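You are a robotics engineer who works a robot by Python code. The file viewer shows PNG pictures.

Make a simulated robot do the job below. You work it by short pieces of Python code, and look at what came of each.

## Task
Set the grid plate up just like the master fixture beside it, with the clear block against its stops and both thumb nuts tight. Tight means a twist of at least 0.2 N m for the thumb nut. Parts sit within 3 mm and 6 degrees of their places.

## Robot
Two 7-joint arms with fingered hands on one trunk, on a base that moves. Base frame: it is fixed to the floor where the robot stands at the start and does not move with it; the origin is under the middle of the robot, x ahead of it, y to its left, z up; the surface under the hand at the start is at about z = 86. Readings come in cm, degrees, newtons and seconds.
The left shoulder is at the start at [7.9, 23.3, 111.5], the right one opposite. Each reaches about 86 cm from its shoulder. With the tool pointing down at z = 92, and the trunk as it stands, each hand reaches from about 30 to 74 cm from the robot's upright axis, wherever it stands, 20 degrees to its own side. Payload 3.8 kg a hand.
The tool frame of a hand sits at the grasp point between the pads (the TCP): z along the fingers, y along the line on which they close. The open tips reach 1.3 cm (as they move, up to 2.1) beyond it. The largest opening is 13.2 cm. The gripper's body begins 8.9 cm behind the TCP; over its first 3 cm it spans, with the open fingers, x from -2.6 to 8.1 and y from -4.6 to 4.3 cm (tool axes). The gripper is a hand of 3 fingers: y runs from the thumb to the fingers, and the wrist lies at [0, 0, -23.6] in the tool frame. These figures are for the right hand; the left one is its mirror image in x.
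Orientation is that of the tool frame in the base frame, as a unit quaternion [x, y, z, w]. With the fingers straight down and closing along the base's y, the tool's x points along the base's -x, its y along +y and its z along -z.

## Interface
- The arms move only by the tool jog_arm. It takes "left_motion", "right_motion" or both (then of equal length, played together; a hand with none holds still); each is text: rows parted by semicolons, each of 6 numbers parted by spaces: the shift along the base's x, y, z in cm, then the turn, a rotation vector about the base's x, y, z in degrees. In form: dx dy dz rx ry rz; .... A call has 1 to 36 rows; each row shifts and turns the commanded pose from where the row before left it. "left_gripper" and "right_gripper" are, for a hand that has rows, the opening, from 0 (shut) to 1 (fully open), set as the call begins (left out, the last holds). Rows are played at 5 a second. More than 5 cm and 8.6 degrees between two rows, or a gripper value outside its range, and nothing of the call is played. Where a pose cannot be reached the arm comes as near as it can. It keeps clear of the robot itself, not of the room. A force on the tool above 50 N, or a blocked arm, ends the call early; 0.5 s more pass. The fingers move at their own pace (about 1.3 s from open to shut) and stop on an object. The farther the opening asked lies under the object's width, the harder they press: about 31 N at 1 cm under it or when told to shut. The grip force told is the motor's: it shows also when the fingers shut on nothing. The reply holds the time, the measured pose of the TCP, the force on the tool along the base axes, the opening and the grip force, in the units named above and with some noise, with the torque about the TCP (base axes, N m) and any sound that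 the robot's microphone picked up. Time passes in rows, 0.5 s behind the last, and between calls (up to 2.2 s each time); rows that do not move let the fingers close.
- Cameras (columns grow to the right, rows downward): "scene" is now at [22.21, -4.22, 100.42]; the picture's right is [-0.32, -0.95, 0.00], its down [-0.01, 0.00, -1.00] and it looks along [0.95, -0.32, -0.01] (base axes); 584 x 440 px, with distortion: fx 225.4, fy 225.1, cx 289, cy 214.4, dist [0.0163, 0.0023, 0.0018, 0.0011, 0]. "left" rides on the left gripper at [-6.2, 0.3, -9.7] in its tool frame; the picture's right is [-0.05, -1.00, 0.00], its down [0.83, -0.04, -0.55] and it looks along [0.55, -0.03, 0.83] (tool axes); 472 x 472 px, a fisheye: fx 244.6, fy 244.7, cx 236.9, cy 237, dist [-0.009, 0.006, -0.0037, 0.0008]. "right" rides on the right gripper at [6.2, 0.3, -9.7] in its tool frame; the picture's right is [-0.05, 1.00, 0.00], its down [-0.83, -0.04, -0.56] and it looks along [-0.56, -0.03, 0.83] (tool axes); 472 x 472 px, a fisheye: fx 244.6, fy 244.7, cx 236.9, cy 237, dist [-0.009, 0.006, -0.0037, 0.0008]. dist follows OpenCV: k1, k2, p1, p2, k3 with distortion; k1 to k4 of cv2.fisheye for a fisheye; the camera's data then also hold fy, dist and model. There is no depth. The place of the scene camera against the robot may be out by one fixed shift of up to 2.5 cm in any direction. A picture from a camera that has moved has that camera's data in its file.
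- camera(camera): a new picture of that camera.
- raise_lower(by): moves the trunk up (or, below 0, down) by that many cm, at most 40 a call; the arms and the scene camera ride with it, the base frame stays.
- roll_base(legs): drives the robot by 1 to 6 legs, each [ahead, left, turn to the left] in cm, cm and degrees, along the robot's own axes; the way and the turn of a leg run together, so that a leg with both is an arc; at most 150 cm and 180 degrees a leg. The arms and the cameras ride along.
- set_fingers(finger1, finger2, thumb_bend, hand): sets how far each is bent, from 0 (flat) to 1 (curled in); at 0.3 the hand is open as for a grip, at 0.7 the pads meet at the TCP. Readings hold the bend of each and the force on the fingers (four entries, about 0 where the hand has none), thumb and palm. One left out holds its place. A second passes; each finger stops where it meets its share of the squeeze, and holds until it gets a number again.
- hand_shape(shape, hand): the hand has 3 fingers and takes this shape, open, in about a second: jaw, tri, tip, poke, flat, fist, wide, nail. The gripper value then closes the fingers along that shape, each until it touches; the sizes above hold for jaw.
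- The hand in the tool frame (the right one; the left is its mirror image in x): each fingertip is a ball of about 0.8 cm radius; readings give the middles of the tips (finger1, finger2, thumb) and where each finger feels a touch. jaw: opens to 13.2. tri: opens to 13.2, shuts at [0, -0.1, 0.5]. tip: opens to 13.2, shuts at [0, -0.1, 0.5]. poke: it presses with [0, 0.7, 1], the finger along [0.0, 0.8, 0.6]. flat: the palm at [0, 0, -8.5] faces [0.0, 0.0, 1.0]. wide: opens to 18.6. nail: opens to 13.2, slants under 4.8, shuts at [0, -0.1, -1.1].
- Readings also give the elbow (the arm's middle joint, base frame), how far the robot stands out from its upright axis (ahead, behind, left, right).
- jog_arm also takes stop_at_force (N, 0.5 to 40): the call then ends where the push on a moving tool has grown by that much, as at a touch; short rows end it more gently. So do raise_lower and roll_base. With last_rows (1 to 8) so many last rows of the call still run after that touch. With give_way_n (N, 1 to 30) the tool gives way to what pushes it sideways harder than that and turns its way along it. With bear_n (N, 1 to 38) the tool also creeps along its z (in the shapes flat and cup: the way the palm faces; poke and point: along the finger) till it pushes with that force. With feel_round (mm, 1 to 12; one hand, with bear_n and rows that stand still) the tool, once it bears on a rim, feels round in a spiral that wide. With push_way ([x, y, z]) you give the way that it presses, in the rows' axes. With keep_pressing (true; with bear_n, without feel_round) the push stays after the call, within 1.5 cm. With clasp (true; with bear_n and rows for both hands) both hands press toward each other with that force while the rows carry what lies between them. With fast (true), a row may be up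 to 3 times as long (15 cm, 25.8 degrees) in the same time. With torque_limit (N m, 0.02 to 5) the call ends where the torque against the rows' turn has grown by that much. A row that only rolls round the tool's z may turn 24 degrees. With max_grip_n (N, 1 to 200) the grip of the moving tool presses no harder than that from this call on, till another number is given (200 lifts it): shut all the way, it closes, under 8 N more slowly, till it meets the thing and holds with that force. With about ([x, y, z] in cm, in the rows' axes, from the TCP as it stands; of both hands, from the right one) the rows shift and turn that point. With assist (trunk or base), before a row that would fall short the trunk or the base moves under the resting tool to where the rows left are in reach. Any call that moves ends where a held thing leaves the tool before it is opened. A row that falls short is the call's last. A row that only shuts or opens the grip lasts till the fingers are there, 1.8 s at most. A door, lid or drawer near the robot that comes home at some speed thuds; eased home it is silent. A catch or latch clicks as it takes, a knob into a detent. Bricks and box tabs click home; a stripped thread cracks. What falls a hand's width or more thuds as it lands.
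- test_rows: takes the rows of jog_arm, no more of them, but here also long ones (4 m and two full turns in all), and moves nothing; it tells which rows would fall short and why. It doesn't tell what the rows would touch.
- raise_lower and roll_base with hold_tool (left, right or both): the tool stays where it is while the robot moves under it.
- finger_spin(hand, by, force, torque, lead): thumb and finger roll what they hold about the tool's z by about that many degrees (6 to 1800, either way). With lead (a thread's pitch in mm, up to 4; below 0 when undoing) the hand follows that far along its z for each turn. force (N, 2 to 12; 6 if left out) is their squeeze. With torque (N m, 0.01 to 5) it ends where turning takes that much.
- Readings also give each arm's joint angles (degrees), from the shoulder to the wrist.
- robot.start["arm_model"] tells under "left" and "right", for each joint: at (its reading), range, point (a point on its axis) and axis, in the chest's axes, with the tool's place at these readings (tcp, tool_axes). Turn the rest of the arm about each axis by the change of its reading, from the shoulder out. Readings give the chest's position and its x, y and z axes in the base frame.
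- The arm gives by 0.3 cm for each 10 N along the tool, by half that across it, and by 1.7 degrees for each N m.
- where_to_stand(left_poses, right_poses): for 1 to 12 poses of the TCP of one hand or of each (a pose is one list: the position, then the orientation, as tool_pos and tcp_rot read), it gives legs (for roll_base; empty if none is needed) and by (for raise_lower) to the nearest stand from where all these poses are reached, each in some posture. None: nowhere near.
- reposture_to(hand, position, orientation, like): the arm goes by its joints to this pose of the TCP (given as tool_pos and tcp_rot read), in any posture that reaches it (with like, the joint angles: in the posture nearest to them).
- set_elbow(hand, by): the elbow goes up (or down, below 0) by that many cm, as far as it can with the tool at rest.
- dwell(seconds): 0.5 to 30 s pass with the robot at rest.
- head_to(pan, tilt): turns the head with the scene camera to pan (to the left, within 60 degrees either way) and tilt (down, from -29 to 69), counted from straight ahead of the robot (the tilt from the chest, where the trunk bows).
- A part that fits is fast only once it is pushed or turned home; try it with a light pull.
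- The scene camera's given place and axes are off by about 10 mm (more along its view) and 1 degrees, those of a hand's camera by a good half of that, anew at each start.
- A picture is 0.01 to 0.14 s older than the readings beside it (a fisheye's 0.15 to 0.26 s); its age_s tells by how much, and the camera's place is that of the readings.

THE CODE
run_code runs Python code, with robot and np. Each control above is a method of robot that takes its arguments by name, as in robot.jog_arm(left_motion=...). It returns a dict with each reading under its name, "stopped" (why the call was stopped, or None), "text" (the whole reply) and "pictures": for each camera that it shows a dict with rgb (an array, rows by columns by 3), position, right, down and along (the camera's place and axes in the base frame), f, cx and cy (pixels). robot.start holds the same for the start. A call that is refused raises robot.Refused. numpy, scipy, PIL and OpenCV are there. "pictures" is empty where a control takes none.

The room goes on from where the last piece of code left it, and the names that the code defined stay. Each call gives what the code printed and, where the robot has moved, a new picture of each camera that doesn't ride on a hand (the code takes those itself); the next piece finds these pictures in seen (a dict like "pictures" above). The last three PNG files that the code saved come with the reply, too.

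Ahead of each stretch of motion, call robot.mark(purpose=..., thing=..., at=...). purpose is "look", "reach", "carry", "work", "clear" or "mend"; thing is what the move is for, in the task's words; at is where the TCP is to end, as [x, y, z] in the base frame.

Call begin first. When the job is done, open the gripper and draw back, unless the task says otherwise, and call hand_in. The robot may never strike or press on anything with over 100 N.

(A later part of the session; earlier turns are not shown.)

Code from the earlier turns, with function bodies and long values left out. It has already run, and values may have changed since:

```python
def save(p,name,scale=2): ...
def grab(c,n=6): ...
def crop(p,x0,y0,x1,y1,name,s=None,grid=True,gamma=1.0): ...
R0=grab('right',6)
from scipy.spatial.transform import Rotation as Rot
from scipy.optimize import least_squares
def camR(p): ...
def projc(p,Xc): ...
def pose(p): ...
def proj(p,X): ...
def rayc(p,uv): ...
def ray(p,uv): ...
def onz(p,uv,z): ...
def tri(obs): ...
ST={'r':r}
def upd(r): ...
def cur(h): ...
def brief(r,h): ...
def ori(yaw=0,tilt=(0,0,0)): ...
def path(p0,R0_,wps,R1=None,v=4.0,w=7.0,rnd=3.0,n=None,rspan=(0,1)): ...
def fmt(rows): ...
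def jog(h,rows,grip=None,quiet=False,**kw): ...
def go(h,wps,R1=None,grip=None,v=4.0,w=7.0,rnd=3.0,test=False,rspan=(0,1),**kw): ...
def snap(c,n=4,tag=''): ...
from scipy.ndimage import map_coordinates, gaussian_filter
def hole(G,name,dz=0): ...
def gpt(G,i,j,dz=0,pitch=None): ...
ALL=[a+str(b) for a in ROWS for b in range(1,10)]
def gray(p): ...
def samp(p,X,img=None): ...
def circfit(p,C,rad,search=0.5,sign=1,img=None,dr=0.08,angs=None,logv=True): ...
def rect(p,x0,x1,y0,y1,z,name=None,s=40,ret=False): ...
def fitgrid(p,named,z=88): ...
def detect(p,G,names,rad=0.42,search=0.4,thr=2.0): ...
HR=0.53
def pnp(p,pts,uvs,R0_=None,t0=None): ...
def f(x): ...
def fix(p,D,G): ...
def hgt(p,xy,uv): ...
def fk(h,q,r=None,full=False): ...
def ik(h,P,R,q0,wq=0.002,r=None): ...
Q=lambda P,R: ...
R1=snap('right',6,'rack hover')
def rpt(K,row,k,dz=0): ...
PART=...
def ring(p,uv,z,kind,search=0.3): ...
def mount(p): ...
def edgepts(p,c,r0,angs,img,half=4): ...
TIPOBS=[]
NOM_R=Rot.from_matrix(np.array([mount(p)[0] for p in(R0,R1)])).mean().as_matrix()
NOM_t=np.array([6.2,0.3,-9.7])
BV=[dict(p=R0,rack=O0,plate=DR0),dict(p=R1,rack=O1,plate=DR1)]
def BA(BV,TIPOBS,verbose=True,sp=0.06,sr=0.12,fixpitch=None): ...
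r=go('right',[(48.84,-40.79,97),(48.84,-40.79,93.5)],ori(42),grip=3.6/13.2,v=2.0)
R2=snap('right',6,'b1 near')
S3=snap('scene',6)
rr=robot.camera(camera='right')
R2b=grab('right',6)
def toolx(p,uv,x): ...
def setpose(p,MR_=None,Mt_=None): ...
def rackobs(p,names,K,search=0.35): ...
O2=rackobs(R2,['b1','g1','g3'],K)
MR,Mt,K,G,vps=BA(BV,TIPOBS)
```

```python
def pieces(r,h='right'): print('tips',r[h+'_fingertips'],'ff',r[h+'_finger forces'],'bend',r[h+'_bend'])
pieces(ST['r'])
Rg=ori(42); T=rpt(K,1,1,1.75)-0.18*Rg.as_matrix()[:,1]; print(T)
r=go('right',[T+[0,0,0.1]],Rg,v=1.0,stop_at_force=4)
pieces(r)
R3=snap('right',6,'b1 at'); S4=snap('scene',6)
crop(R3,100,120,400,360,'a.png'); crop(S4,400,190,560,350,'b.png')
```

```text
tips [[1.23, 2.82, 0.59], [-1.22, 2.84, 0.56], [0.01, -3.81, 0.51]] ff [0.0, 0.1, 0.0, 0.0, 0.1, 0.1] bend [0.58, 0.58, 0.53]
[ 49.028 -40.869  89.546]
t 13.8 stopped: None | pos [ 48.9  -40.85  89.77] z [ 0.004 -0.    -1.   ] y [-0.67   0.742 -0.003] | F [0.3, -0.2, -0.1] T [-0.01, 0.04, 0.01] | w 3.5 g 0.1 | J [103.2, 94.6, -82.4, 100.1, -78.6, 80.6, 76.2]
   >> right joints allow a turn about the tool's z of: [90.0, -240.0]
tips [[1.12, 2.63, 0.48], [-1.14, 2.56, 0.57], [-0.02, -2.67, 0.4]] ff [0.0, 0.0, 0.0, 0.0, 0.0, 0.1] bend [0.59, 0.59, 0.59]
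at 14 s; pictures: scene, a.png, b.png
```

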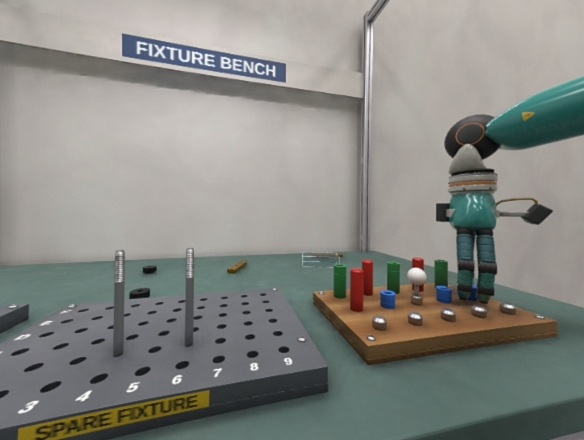

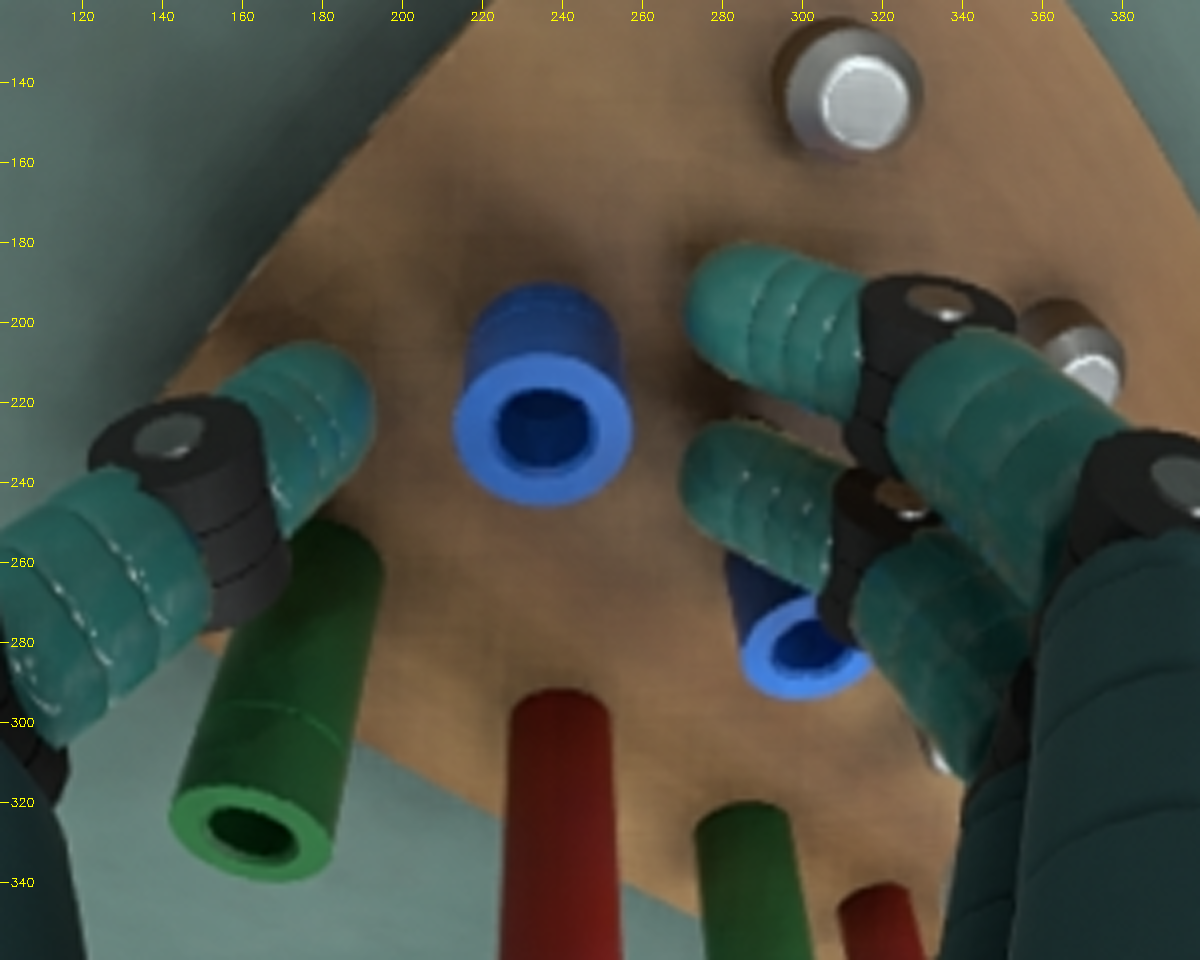

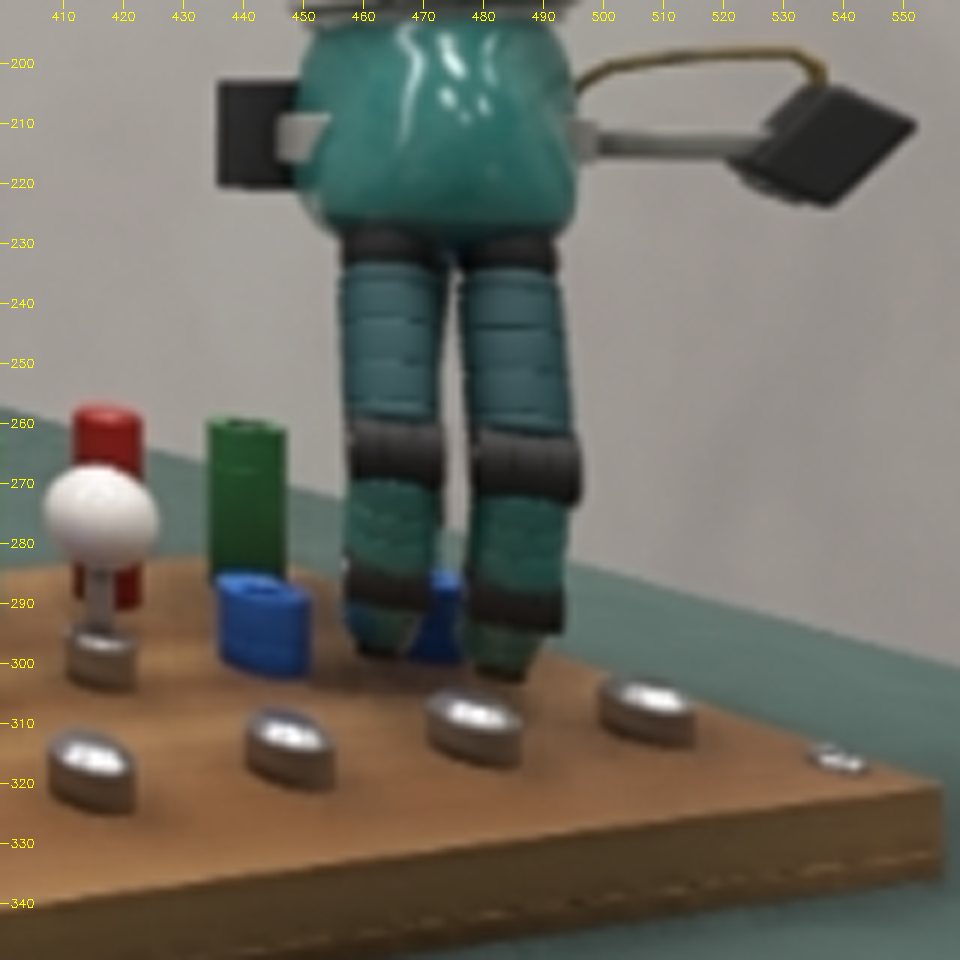

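```python
def camtool(p):
    Rt=camR(p)@NOM_R.T; return np.array(p['position'])-Rt@NOM_t,Rot.from_matrix(Rt)
for p in(R0,R1,R2,R3):
    a,b=camtool(p); print(a,p['tp'],(b*ori(42).inv()).as_rotvec(degrees=True),(p['tR']*ori(42).inv()).as_rotvec(degrees=True))
setpose(R3); O3=rackobs(R3,['b1','g1'],K); print(O3)
TIPOBS.append((R3,2,edgepts(R3,(176,222),17,np.arange(-25,115,12),R3['fl'],3)))
TIPOBS.append((R3,0,edgepts(R3,(288,198),17,np.arange(85,240,12),R3['fl'],3)))
TIPOBS.append((R3,1,edgepts(R3,(285,240),15.5,np.arange(85,240,12),R3['fl'],3)))
BV.append(dict(p=R3,rack=O3))
MR,Mt,K,G,vps=BA(BV,TIPOBS); print(rpt(K,1,1,2))
def toolframe(p):
    q=dict(p); q['Rc']=MR; q['tc']=Mt; return q
def circ3(p,C,rad,img,angs,half=0.2):
    # edge points of a horizontal circle, then fit centre in 3D with known radius
    E=[]
    for a in np.radians(angs):
        d=np.array([np.cos(a),np.sin(a),0]); rr=np.arange(rad-half,rad+half,0.005)
        uv=proj(p,C+rr[:,None]*d); v=map_coordinates(img,[uv[:,1],uv[:,0]],order=3,mode='nearest')
        g=np.abs(v[8:]-v[:-8]); E.append(uv[g.argmax()+4])
    return np.array(E)
def fitcirc(p,E,C,rad=None,z=None):
    def f(x):
        P=onz(p,E,x[2] if z is None else z); return np.hypot(P[:,0]-x[0],P[:,1]-x[1])-(rad if rad else x[2])
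    s=least_squares(f,[C[0],C[1],C[2] if z is None else 1.0],loss='soft_l1',f_scale=0.02); return s.x,np.median(np.abs(s.fun))
q=toolframe(R3); C=onz(q,[O3['b1']],-0.15)[0]; print(C)
E=circ3(q,C,1.0,R3['fl'][...,2],np.arange(0,360,10)); print(fitcirc(q,E,C,1.0))
```

```text
[ 40.948 -45.808 111.624] [ 40.86 -46.   111.67] [ -0.119   0.025 -42.198] [ -0.042   0.109 -42.115]
[ 47.947 -40.159 100.07 ] [ 48.03 -40.3   99.98] [ 0.188  0.038 -0.079] [ 0.148 -0.066 -0.164]
[ 48.817 -40.647  93.457] [ 48.94 -40.71  93.34] [-0.403  0.311 -0.172] [-0.271  0.387  0.091]
[ 48.922 -40.758  89.802] [ 48.9  -40.85  89.77] [-0.065 -0.316 -0.146] [-0.025 -0.255  0.091]
{'b1': array([235.598, 226.917]), 'g1': array([162.337, 327.849])}
rms 0.5675832751347694 0.6227249786933065 mount [-0.022  0.499 -1.229 -0.545  0.086  0.392] sd [0.155 0.185 0.172 0.042 0.047 0.062]
rack [ 49.37  -30.626  87.662  -2.589   5.044] [0.072 0.101 0.135 0.232] 
plate [51.519  3.666 87.937 -2.625  3.026] [0.186 0.341 0.179 0.268 0.006] rt 0.8192519032624437
[[ 0.028 -0.126 -0.094  0.044  0.005  0.041]
 [-0.124  0.077  0.108 -0.04   0.054 -0.064]
 [-0.012  0.014 -0.003 -0.034 -0.031 -0.008]
 [ 0.011  0.001 -0.018  0.03  -0.024  0.026]]
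[ 48.915 -40.703  89.662]
[ 0.062  0.143 -0.15 ]
(array([-0.083,  0.12 ,  0.007]), np.float64(0.003613619641294974))
at 14 s; pictures: none, as the robot has not moved
```

```python
Rt=ori(42).as_matrix()
d=Rt@np.array([-0.12,-0.03,0.42])
r=jog('right',[np.r_[d,0,0,0]])
r=jog('right',[[0]*6],grip=0,max_grip_n=20); pieces(r)
R4=snap('right',4,'b1 gripped')
crop(R4,150,150,330,300,'a.png')
```

```text
t 14.4 stopped: None | pos [ 49.02 -40.77  89.49] z [ 0.004 -0.    -1.   ] y [-0.67   0.742 -0.003] | F [-0.7, -0.3, 2.5] T [0.05, 0.03, -0.01] | w 3.56 g 0.1 | J [102.8, 94.2, -82.5, 99.9, -78.8, 80.2, 76.3]
   >> right joints allow a turn about the tool's z of: [90.0, -240.0]
t 15.1 stopped: None | pos [ 49.03 -40.81  89.5 ] z [ 0.006  0.    -1.   ] y [-0.67   0.742 -0.004] | F [0.9, 0.0, 1.4] T [-0.03, -0.02, 0.0] | w 2.24 g 0.0 | J [102.8, 94.2, -82.5, 99.9, -78.9, 80.2, 76.3]
   >> right joints allow a turn about the tool's z of: [90.0, -240.0]
tips [[1.2, 1.98, 0.54], [-1.25, 1.9, 0.45], [-0.01, -1.96, 0.31]] ff [0.0, 0.1, 0.0, 0.0, 2.4, 0.0] bend [0.63, 0.64, 0.64]
at 15 s; pictures: scene, a.png
```

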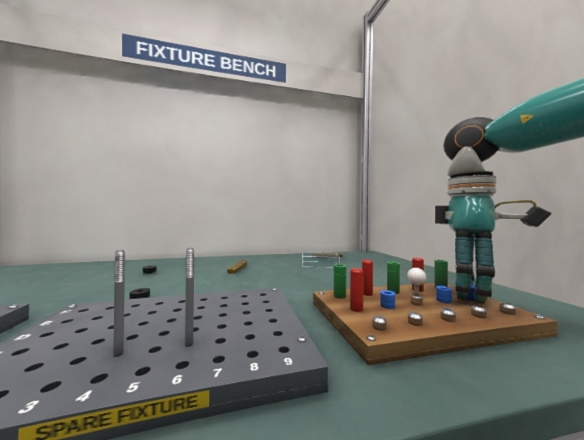

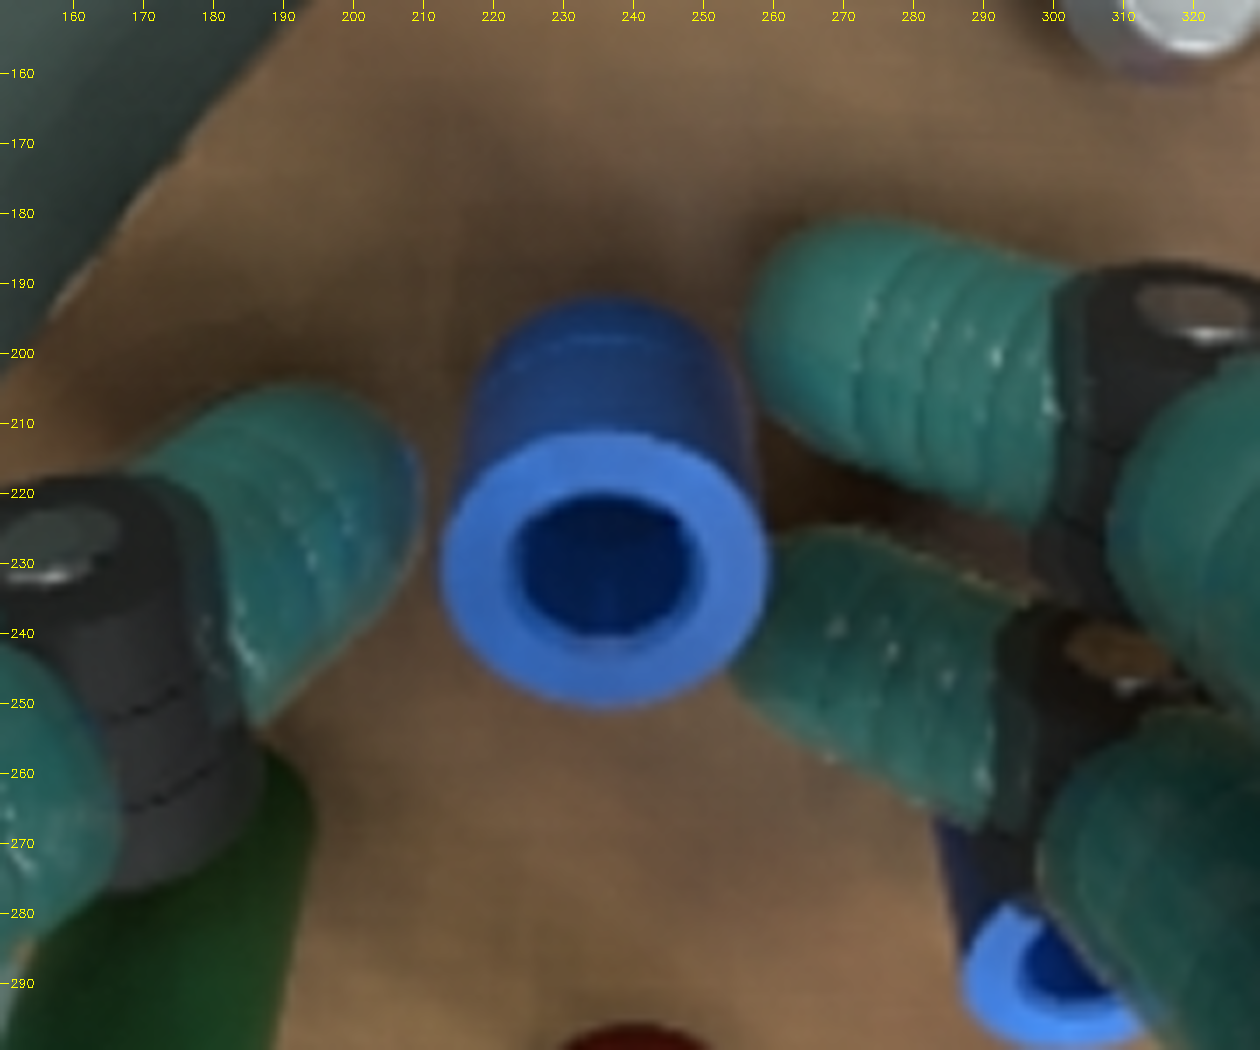

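```python
print(r['text']); print([k for k in r])
q=toolframe(R4); C=onz(q,[(236,231)],-0.15)[0]
E=circ3(q,C,1.0,R4['fl'][...,2],np.arange(0,360,10)); print(fitcirc(q,E,C,1.0))
S5=snap('scene',6); crop(S5,430,260,520,330,'b.png')
```

```text
t: 15.1
left_tool_pos: [53.95, 34.88, 103.91]
left_tcp_rot: [0.0, 1.0, -0.001, -0.001]
left_contact_force: [1.4, -0.1, 0.8]
left_mean force: [-0.04, 0.18, -0.2]
left_torque: [0.02, -0.01, 0.01]
left_gripper_width: 13.2
left_grip_force: 0.0
left_shape: jaw
left_bend: [0.3, 0.3, 0.3]
left_finger forces: [0.0, 0.0, 0.0, 0.0, 0.1, 0.0]
left_fingertips: [[-1.21, 7.34, 0.48], [1.2, 7.42, 0.49], [-0.03, -7.48, 0.4]]
left_joint angles: [121.6, 81.4, -80.0, 83.6, -73.7, 100.6, -59.5]
left_elbow: [27.29, 47.29, 121.32]
right_tool_pos: [49.03, -40.81, 89.5]
right_tcp_rot: [-0.359, 0.933, -0.001, 0.003]
right_contact_force: [0.9, 0.0, 1.4]
right_mean force: [-0.16, 0.0, 2.22]
right_torque: [-0.03, -0.02, 0.0]
right_gripper_width: 2.24
right_grip_force: 0.0
right_shape: jaw
right_bend: [0.63, 0.64, 0.64]
right_finger forces: [0.0, 0.1, 0.0, 0.0, 2.4, 0.0]
right_fingertips: [[1.2, 1.98, 0.54], [-1.25, 1.9, 0.45], [-0.01, -1.96, 0.31]]
right_touch: [-, -, [0.26, -2.26, 1.52]]
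right_joint angles: [102.8, 94.2, -82.5, 99.9, -78.9, 80.2, 76.3]
right_elbow: [21.54, -52.39, 117.53]
right joints allow a turn about the tool's z of: [90.0, -240.0]
trunk travel left (down, up): [-40.0, 8.2]
robot x, y, heading: [-0.17, -0.28, 0.0]
stands out: [62.7, 28.0, 54.3, 59.5]
chest position: [3.26, -0.04, 110.1]
chest axes: [[0.9155, 0.0, -0.4024], [0.0, 1.0, 0.0], [0.4024, 0.0, 0.9155]]
head pan, tilt: [-16.9, 0.0]
['stopped', 'text', 't', 'left_tool_pos', 'left_tcp_rot', 'left_contact_force', 'left_mean force', 'left_torque', 'left_gripper_width', 'left_grip_force', 'left_shape', 'left_bend', 'left_finger forces', 'left_fingertips', 'left_joint angles', 'left_elbow', 'right_tool_pos', 'right_tcp_rot', 'right_contact_force', 'right_mean force', 'right_torque', 'right_gripper_width', 'right_grip_force', 'right_shape', 'right_bend', 'right_finger forces', 'right_fingertips', 'right_touch', 'right_joint angles', 'right_elbow', "right joints allow a turn about the tool's z of", 'trunk travel left (down, up)', 'robot x, y, heading', 'stands out', 'chest position', 'chest axes', 'head pan, tilt', 'pictures']
(array([ 0.035,  0.158, -0.51 ]), np.float64(0.006057167548136344))
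at 15 s; pictures: b.png
```

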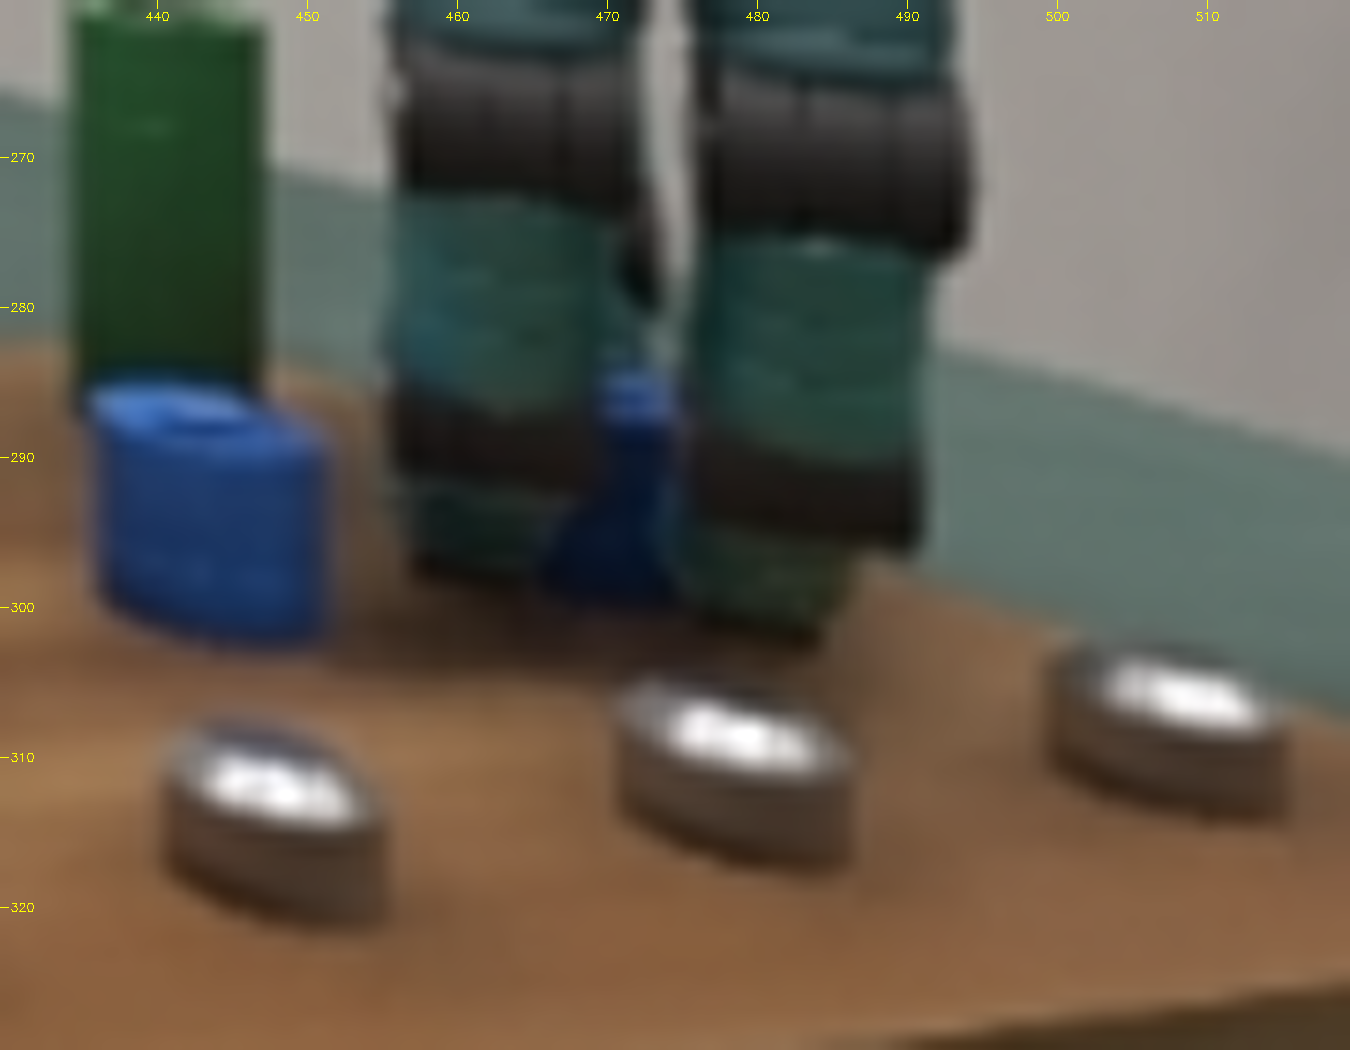

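```python
def pieces(r,h='right'): print('tips',r[h+'_fingertips'],'ff',r[h+'_finger forces'],'touch',r.get(h+'_touch'),'meanF',r.get(h+'_mean force'))
r=jog('right',[[0,0,0.22,0,0,0],[0]*6,[0]*6,[0]*6],grip=0,max_grip_n=20); pieces(r)
R4=snap('right',4,'b1 gripped')
crop(R4,150,150,330,300,'a.png')
```

```text
t 16.6 stopped: None | pos [ 48.87 -40.84  89.63] z [ 0.004 -0.    -1.   ] y [-0.67   0.742 -0.003] | F [1.0, 0.4, -0.2] T [0.0, -0.02, -0.01] | w 1.0 g 19.8 | J [103.0, 94.4, -82.3, 100.0, -78.7, 80.5, 76.3]
   >> right joints allow a turn about the tool's z of: [90.0, -240.0]
tips [[1.26, 1.29, 0.5], [-1.19, 1.2, 0.54], [-0.01, -1.22, 0.29]] ff [9.5, 9.7, 0.0, 0.0, 17.4, 0.0] touch [[0.81, 0.88, 0.5], [-0.78, 0.79, 0.62], [-0.01, -0.62, 0.56]] meanF [1.01, 0.12, -0.36]
at 17 s; pictures: scene, a.png
```

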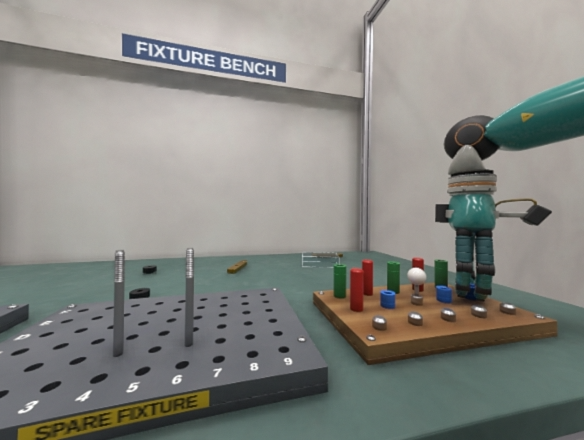

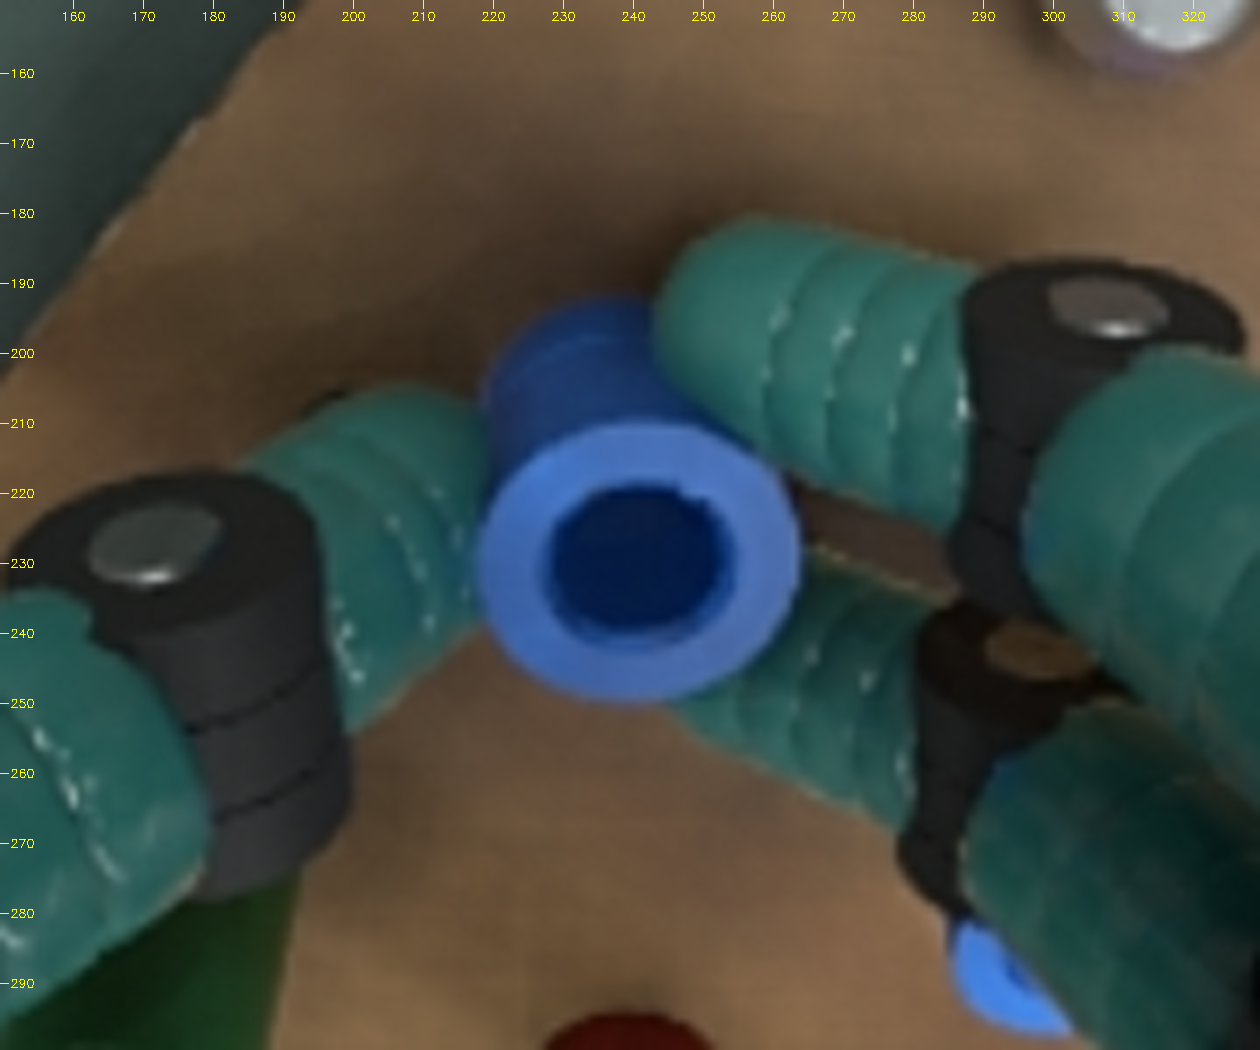

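```python
print('closed thumb',toolx(R4,[(171,227)],1.05),'f1',toolx(R4,[(308,193)],2.25))
print('R3 thumb',toolx(R3,[(141.5,228)],1.05),'f1',toolx(R3,[(334,194.5),(395,240)],2.25))
save(R4,'a.png',2)
```

```text
closed thumb [[ 1.05  -2.248 -1.653]] f1 [[ 2.25   2.79  -1.506]]
R3 thumb [[ 1.05  -3.472 -1.655]] f1 [[ 2.25   3.764 -1.599]
 [ 2.25   4.658 -4.534]]
at 17 s; pictures: a.png
```

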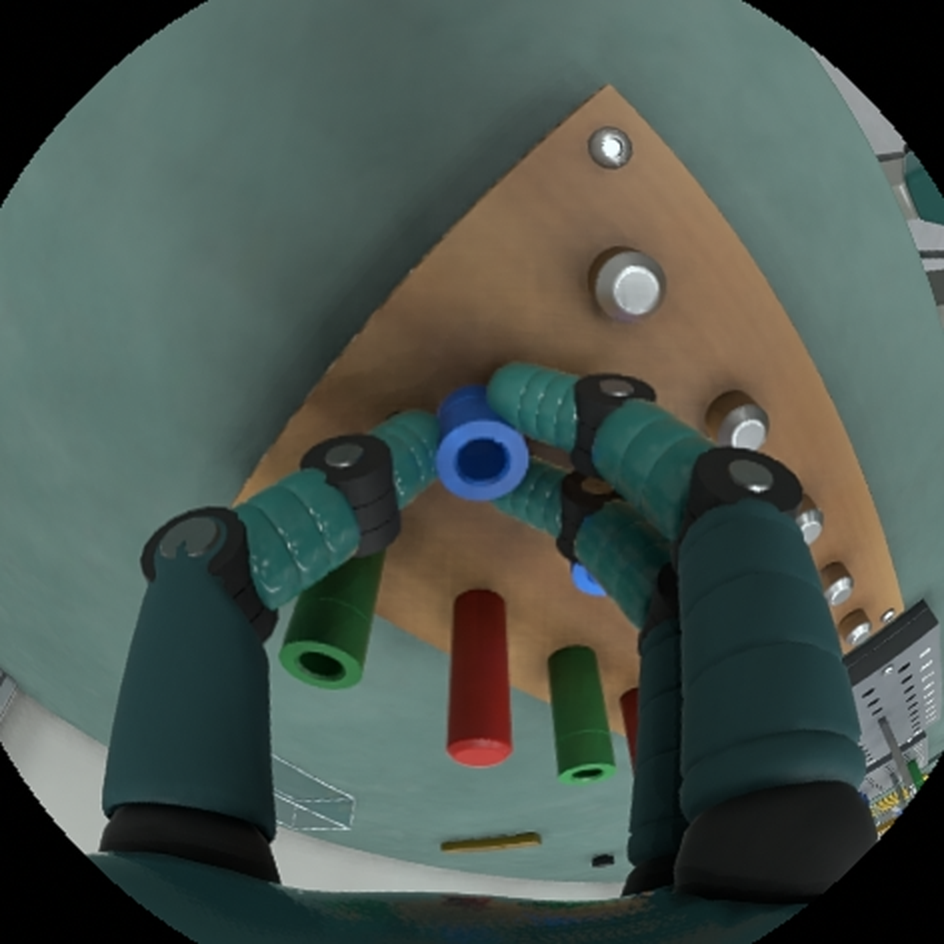

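```python
def handpts(a):
    dy=np.interp(a,[0.8,1.25,2.6,7.4],[2.3,2.7,3.8,6.8]); py=np.interp(a,[0.8,1.25,2.6,4,7.4],[3.7,4.0,4.8,5.5,5.9])
    P=[];Rr=[]
    for x,sg in((1.2,1),(-1.2,1),(0,-1)):
        ch=np.array([[x,sg*a,0.5,0.85],[x,sg*dy,-1.7,1.05],[x,sg*py,-4.6,1.15],[x,sg*2.7,-8.9,1.3]])
        for i in range(3):
            for t in np.linspace(0,1,7): c=ch[i]*(1-t)+ch[i+1]*t; P.append(c[:3]); Rr.append(c[3])
    for x in(-1.2,1.2):
        for y in(-3,-1,1,3): P.append([x,y,-10.1]); Rr.append(1.6)
    for x in(4,5.5,6.8): P.append([x,0.3,-10.4]); Rr.append(1.5)
    return np.array(P),np.array(Rr)
OBST={}
def setobst():
    pass
def clear(P,R,a,skip=(),h='right'):
    H,Rr=handpts(a)
    if h=='left': H=H*[-1,1,1]
    W=R.apply(H)+P; best=(99,None)
    for n,(c,rad,top) in OBST.items():
        if n in skip: continue
        dr=np.maximum(np.hypot(W[:,0]-c[0],W[:,1]-c[1])-rad,0); dz=np.maximum(W[:,2]-top,0)
        d=(np.hypot(dr,dz)-Rr).min()
        if d<best[0]: best=(round(float(d),2),n)
    return best
def clearrows(p,R,rows,a,skip=(),held=None,h='right'):
    best=(99,None,None); p=np.array(p,float)
    for i,row in enumerate(rows):
        for k in range(3):
            p=p+row[:3]/3; R=Rot.from_rotvec(row[3:]/3,degrees=True)*R
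            d=clear(p,R,a,skip,h)
            if held is not None:
                for hp,hr in held:
                    w=p+R.apply(hp)
                    for n,(c,rad,top) in OBST.items():
                        if n in skip: continue
                        e=np.hypot(max(np.hypot(w[0]-c[0],w[1]-c[1])-rad,0),max(w[2]-top,0))-hr
                        if e<d[0]: d=(round(float(e),2),n+'/part')
            if d[0]<best[0]: best=(d[0],d[1],i)
    return best
K=[49.35,-30.72,88.0,-2.7,5.0]; G=[51.5,3.3,88.0,-2.75,3.0]
for n,(ro,k,hh) in PART.items(): OBST[n]=(rpt(K,ro,k),1.0 if n[0]!='r' else 0.9,88+hh)
for k in range(1,6): OBST['n%d'%k]=(rpt(K,0,k),0.75,89.2)
OBST['ball']=(rpt(K,1,3),1.25,93.5)
for n in('B4','B6'): OBST['stud'+n]=(hole(G,n),0.4,97.6)
del OBST['b1']
CMD={}
def resync(h): CMD[h]=cur(h)
resync('right'); resync('left'); CMD['right']=(np.array([48.95,-40.82,89.66]),Rot.from_rotvec([0.05,-0.28,0.07],degrees=True)*ori(42))
def jog(h,rows,grip=None,quiet=False,**kw):
    rows=np.atleast_2d(np.array(rows,float))
    a={h+'_motion':fmt(rows)}
    if grip is not None: a[h+'_gripper']=float(grip)
    r=upd(robot.jog_arm(**a,**kw))
    p,R=CMD[h]
    for row in rows: p=p+row[:3]; R=Rot.from_rotvec(row[3:],degrees=True)*R
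    pm,Rm=cur(h)
    if r['stopped'] or any(k in kw for k in('bear_n','give_way_n','about')) or np.linalg.norm(pm-p)>0.5: p=pm
    if np.degrees((Rm*R.inv()).magnitude())>1.2: R=Rm
    CMD[h]=(p,R)
    if not quiet: brief(r,h)
    return r
def plan(h,wps,R1=None,v=4.0,w=7.0,rnd=3.0,rspan=(0,1),pre=None,hold=1):
    p,R=CMD[h]; out=[]
    if pre is not None:
        pre=np.atleast_2d(np.array(pre,float)); out.append(pre); p=p+pre[:,:3].sum(0)
    out.append(path(p,R,wps,R1,v,w,rnd,rspan=rspan))
    if hold: out.append(np.zeros((hold,6)))
    return np.concatenate(out)
def go(h,wps,R1=None,grip=None,v=4.0,w=7.0,rnd=3.0,rspan=(0,1),pre=None,hold=1,a=None,held=None,skip=(),minclear=0.3,**kw):
    rows=plan(h,wps,R1,v,w,rnd,rspan,pre,hold)
    if a is not None:
        c=clearrows(*CMD[h],rows,a,skip,held,h); print('clearance',c,'rows',len(rows))
        if c[0]<minclear: print('NOT MOVED'); return None
    return jog(h,rows,grip,**kw)
def up(*d): return [[0,0,x,0,0,0] for x in d]
T=hole(G,'D4',5.0)
robot.mark(purpose="carry", thing="blue standoff to D4", at=list(map(float,T)))
p=CMD['right'][0]
r=go('right',[(p[0],p[1],99.5),(T[0]+0.5,T[1]-2,99.5),T+[0,0,2.5],T],ori(42),pre=up(0.3,0.5,0.7),a=1.3,held=[((0,0.3,2.7),0.6),((0,0.3,1),1.1)],v=4.5)
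pieces(r)
R5=snap('right',6,'b1 over D4'); S6=snap('scene',6)
save(R5,'a.png',2.5); crop(S6,60,200,220,340,'b.png')
```

```text
clearance (0.9, 'b2', 0) rows 20
t 20.7 stopped: None | pos [53.06  6.23 93.08] z [ 0.008 -0.003 -1.   ] y [-0.667  0.745 -0.008] | F [0.3, 0.1, -1.3] T [0.03, 0.02, -0.02] | w 0.99 g 20.0 | J [123.3, 27.2, -82.1, 70.4, -78.0, 87.6, 117.3]
   >> right joints allow a turn about the tool's z of: [60.0, -290.0]
tips [[1.22, 1.34, 0.38], [-1.22, 1.11, 0.44], [0.03, -1.23, 0.45]] ff [10.1, 10.8, 0.0, 0.0, 18.1, 0.0] touch [[0.7, 0.85, 0.52], [-0.77, 0.73, 0.45], [0.04, -0.6, 0.48]] meanF None
at 21 s; pictures: scene, a.png, b.png
```

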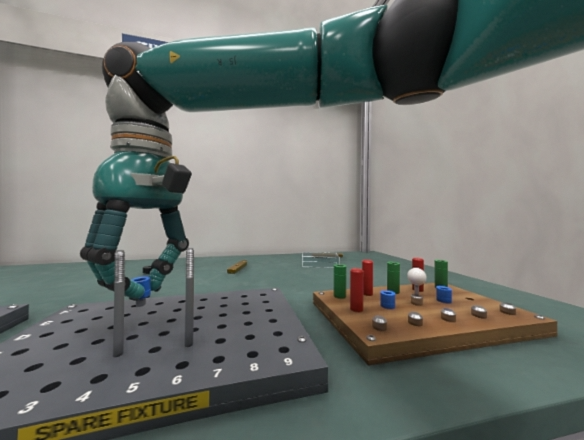

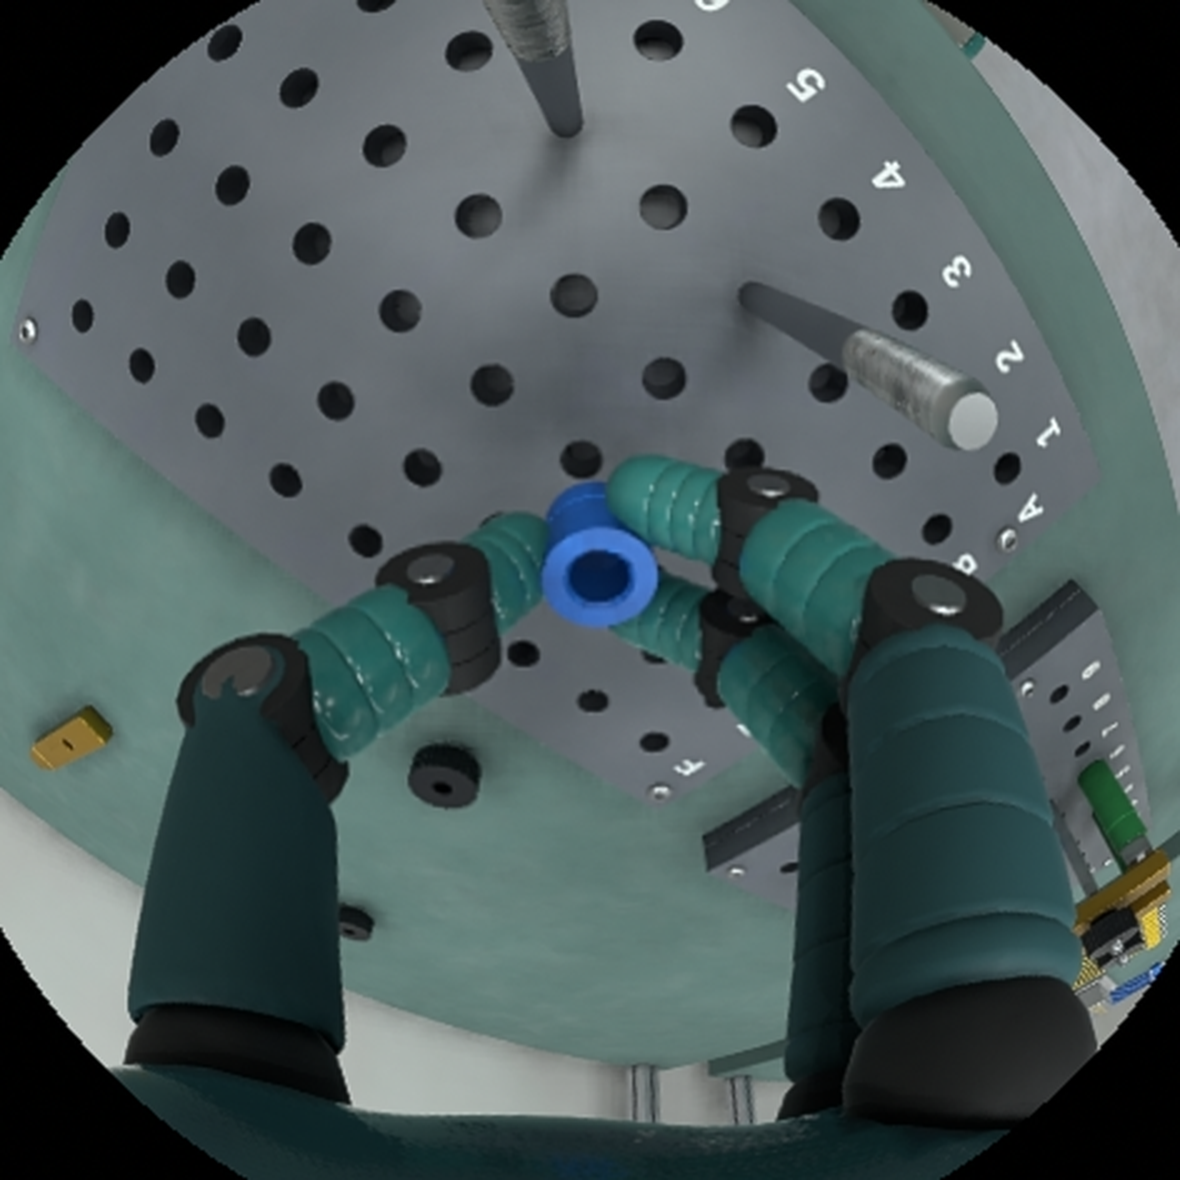

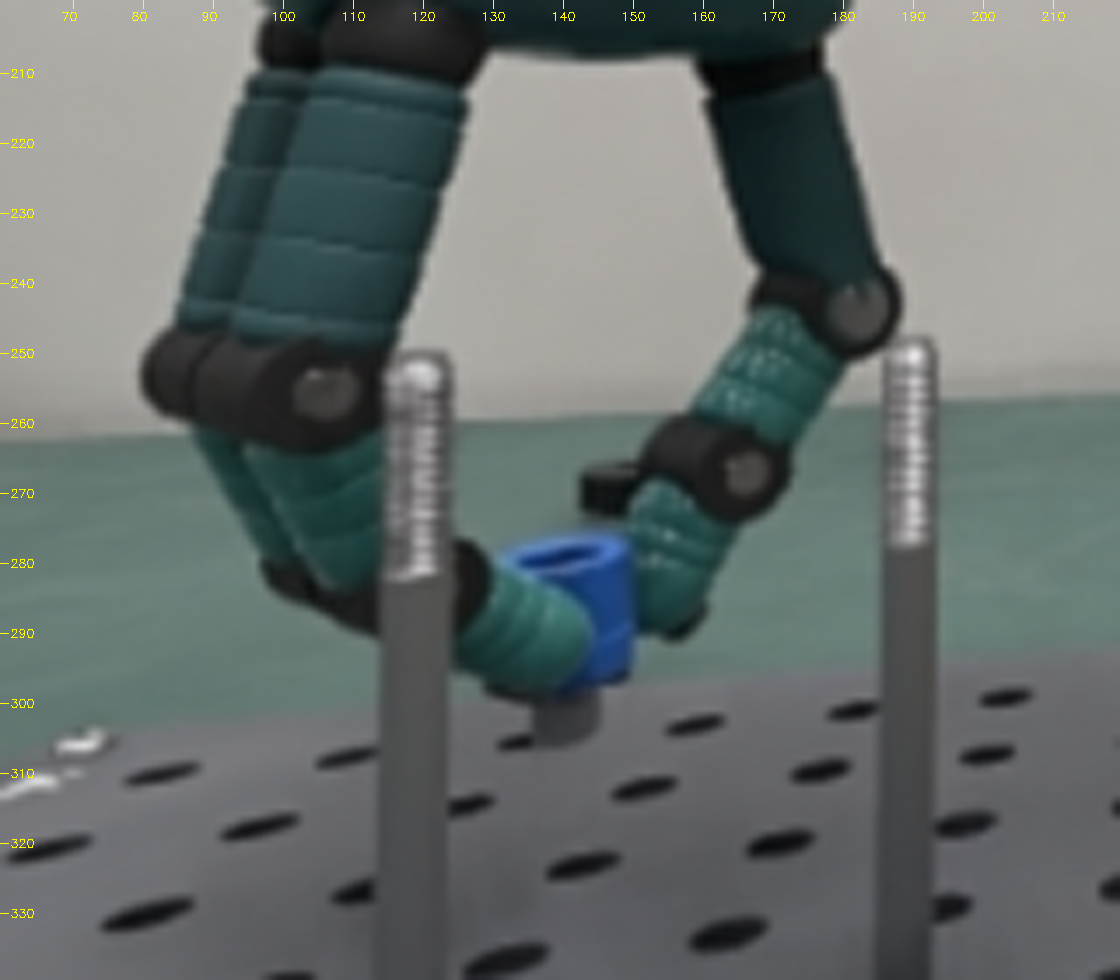

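```python
def platefix(p,G,names=None,search=0.6,thr=2.0,verbose=True):
    if p['cam']=='scene':
        if 'Rc' not in p: p['Rc'],p['tc']=SCN
        names=names or [n for n in ALL if n[0] in 'ABCDE' and n not in('B4','B6')]; thr=min(thr,1.5)
    else:
        if 'Rc' not in p: setpose(p)
        names=names or [n for n in ALL if n not in('B4','B6')]
    for k,sr in enumerate((search,0.25,0.15)):
        D=detect(p,G,names,HR,sr,thr)
        for it in range(2):
            X=np.array([hole(G,n) for n in D]); U=np.array(list(D.values()))
            R,t,e,x=pnp(p,X,U,p['Rc'],p['tc']); p['Rc'],p['tc']=R,t
            er=np.linalg.norm(proj(p,X)-U,axis=1); D={n:D[n] for n,q in zip(list(D),er) if q<max(0.45,3*np.median(er))}
    p['D']=D
    if verbose: print(p['cam'],'holes',len(D),'rms %.2f'%e)
    return D
D5=platefix(R5,G)
BV.append(dict(p=R5,plate=D5))
RK=K; GS=list(G)
MR,Mt,K2,G2,vps=BA(BV,TIPOBS,fixpitch=True)
MR_,Mt_,K3,G3,vps=BA(BV,TIPOBS)
```

```text
right holes 35 rms 0.09
rms 0.5160714151351121 0.638548685187854 mount [ 0.113  0.34  -1.172 -0.565  0.123  0.372] sd [0.107 0.104 0.098 0.037 0.033 0.061]
rack [ 49.325 -30.784  87.756  -2.637   5.   ] [0.046 0.045 0.075 0.136] 
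plate [51.572  3.293 87.879 -2.855  3.   ] [0.06  0.061 0.1   0.116 0.   ] rt 0.8172339422929934
[[-0.099 -0.153 -0.122  0.086  0.04  -0.02 ]
 [-0.202  0.103  0.12  -0.047  0.039 -0.103]
 [-0.006  0.015  0.    -0.048 -0.068 -0.026]
 [ 0.013  0.002 -0.022  0.028 -0.064  0.015]
 [ 0.133  0.087 -0.019 -0.008  0.043  0.245]]
rms 0.5176869597674119 0.6385103474147319 mount [ 0.115  0.341 -1.174 -0.565  0.123  0.372] sd [0.107 0.104 0.098 0.037 0.033 0.061]
rack [ 49.321 -30.788  87.764  -2.634   4.998] [0.049 0.049 0.084 0.137] 
plate [51.569  3.286 87.881 -2.856  2.999] [0.061 0.069 0.1   0.116 0.002] rt 0.8171361762253753
[[-0.1   -0.15  -0.123  0.088  0.043 -0.021]
 [-0.2    0.104  0.123 -0.047  0.04  -0.104]
 [-0.006  0.015  0.001 -0.049 -0.066 -0.026]
 [ 0.013  0.001 -0.021  0.027 -0.062  0.017]
 [ 0.134  0.086 -0.022 -0.009  0.036  0.24 ]]
at 21 s; pictures: none, as the robot has not moved
```

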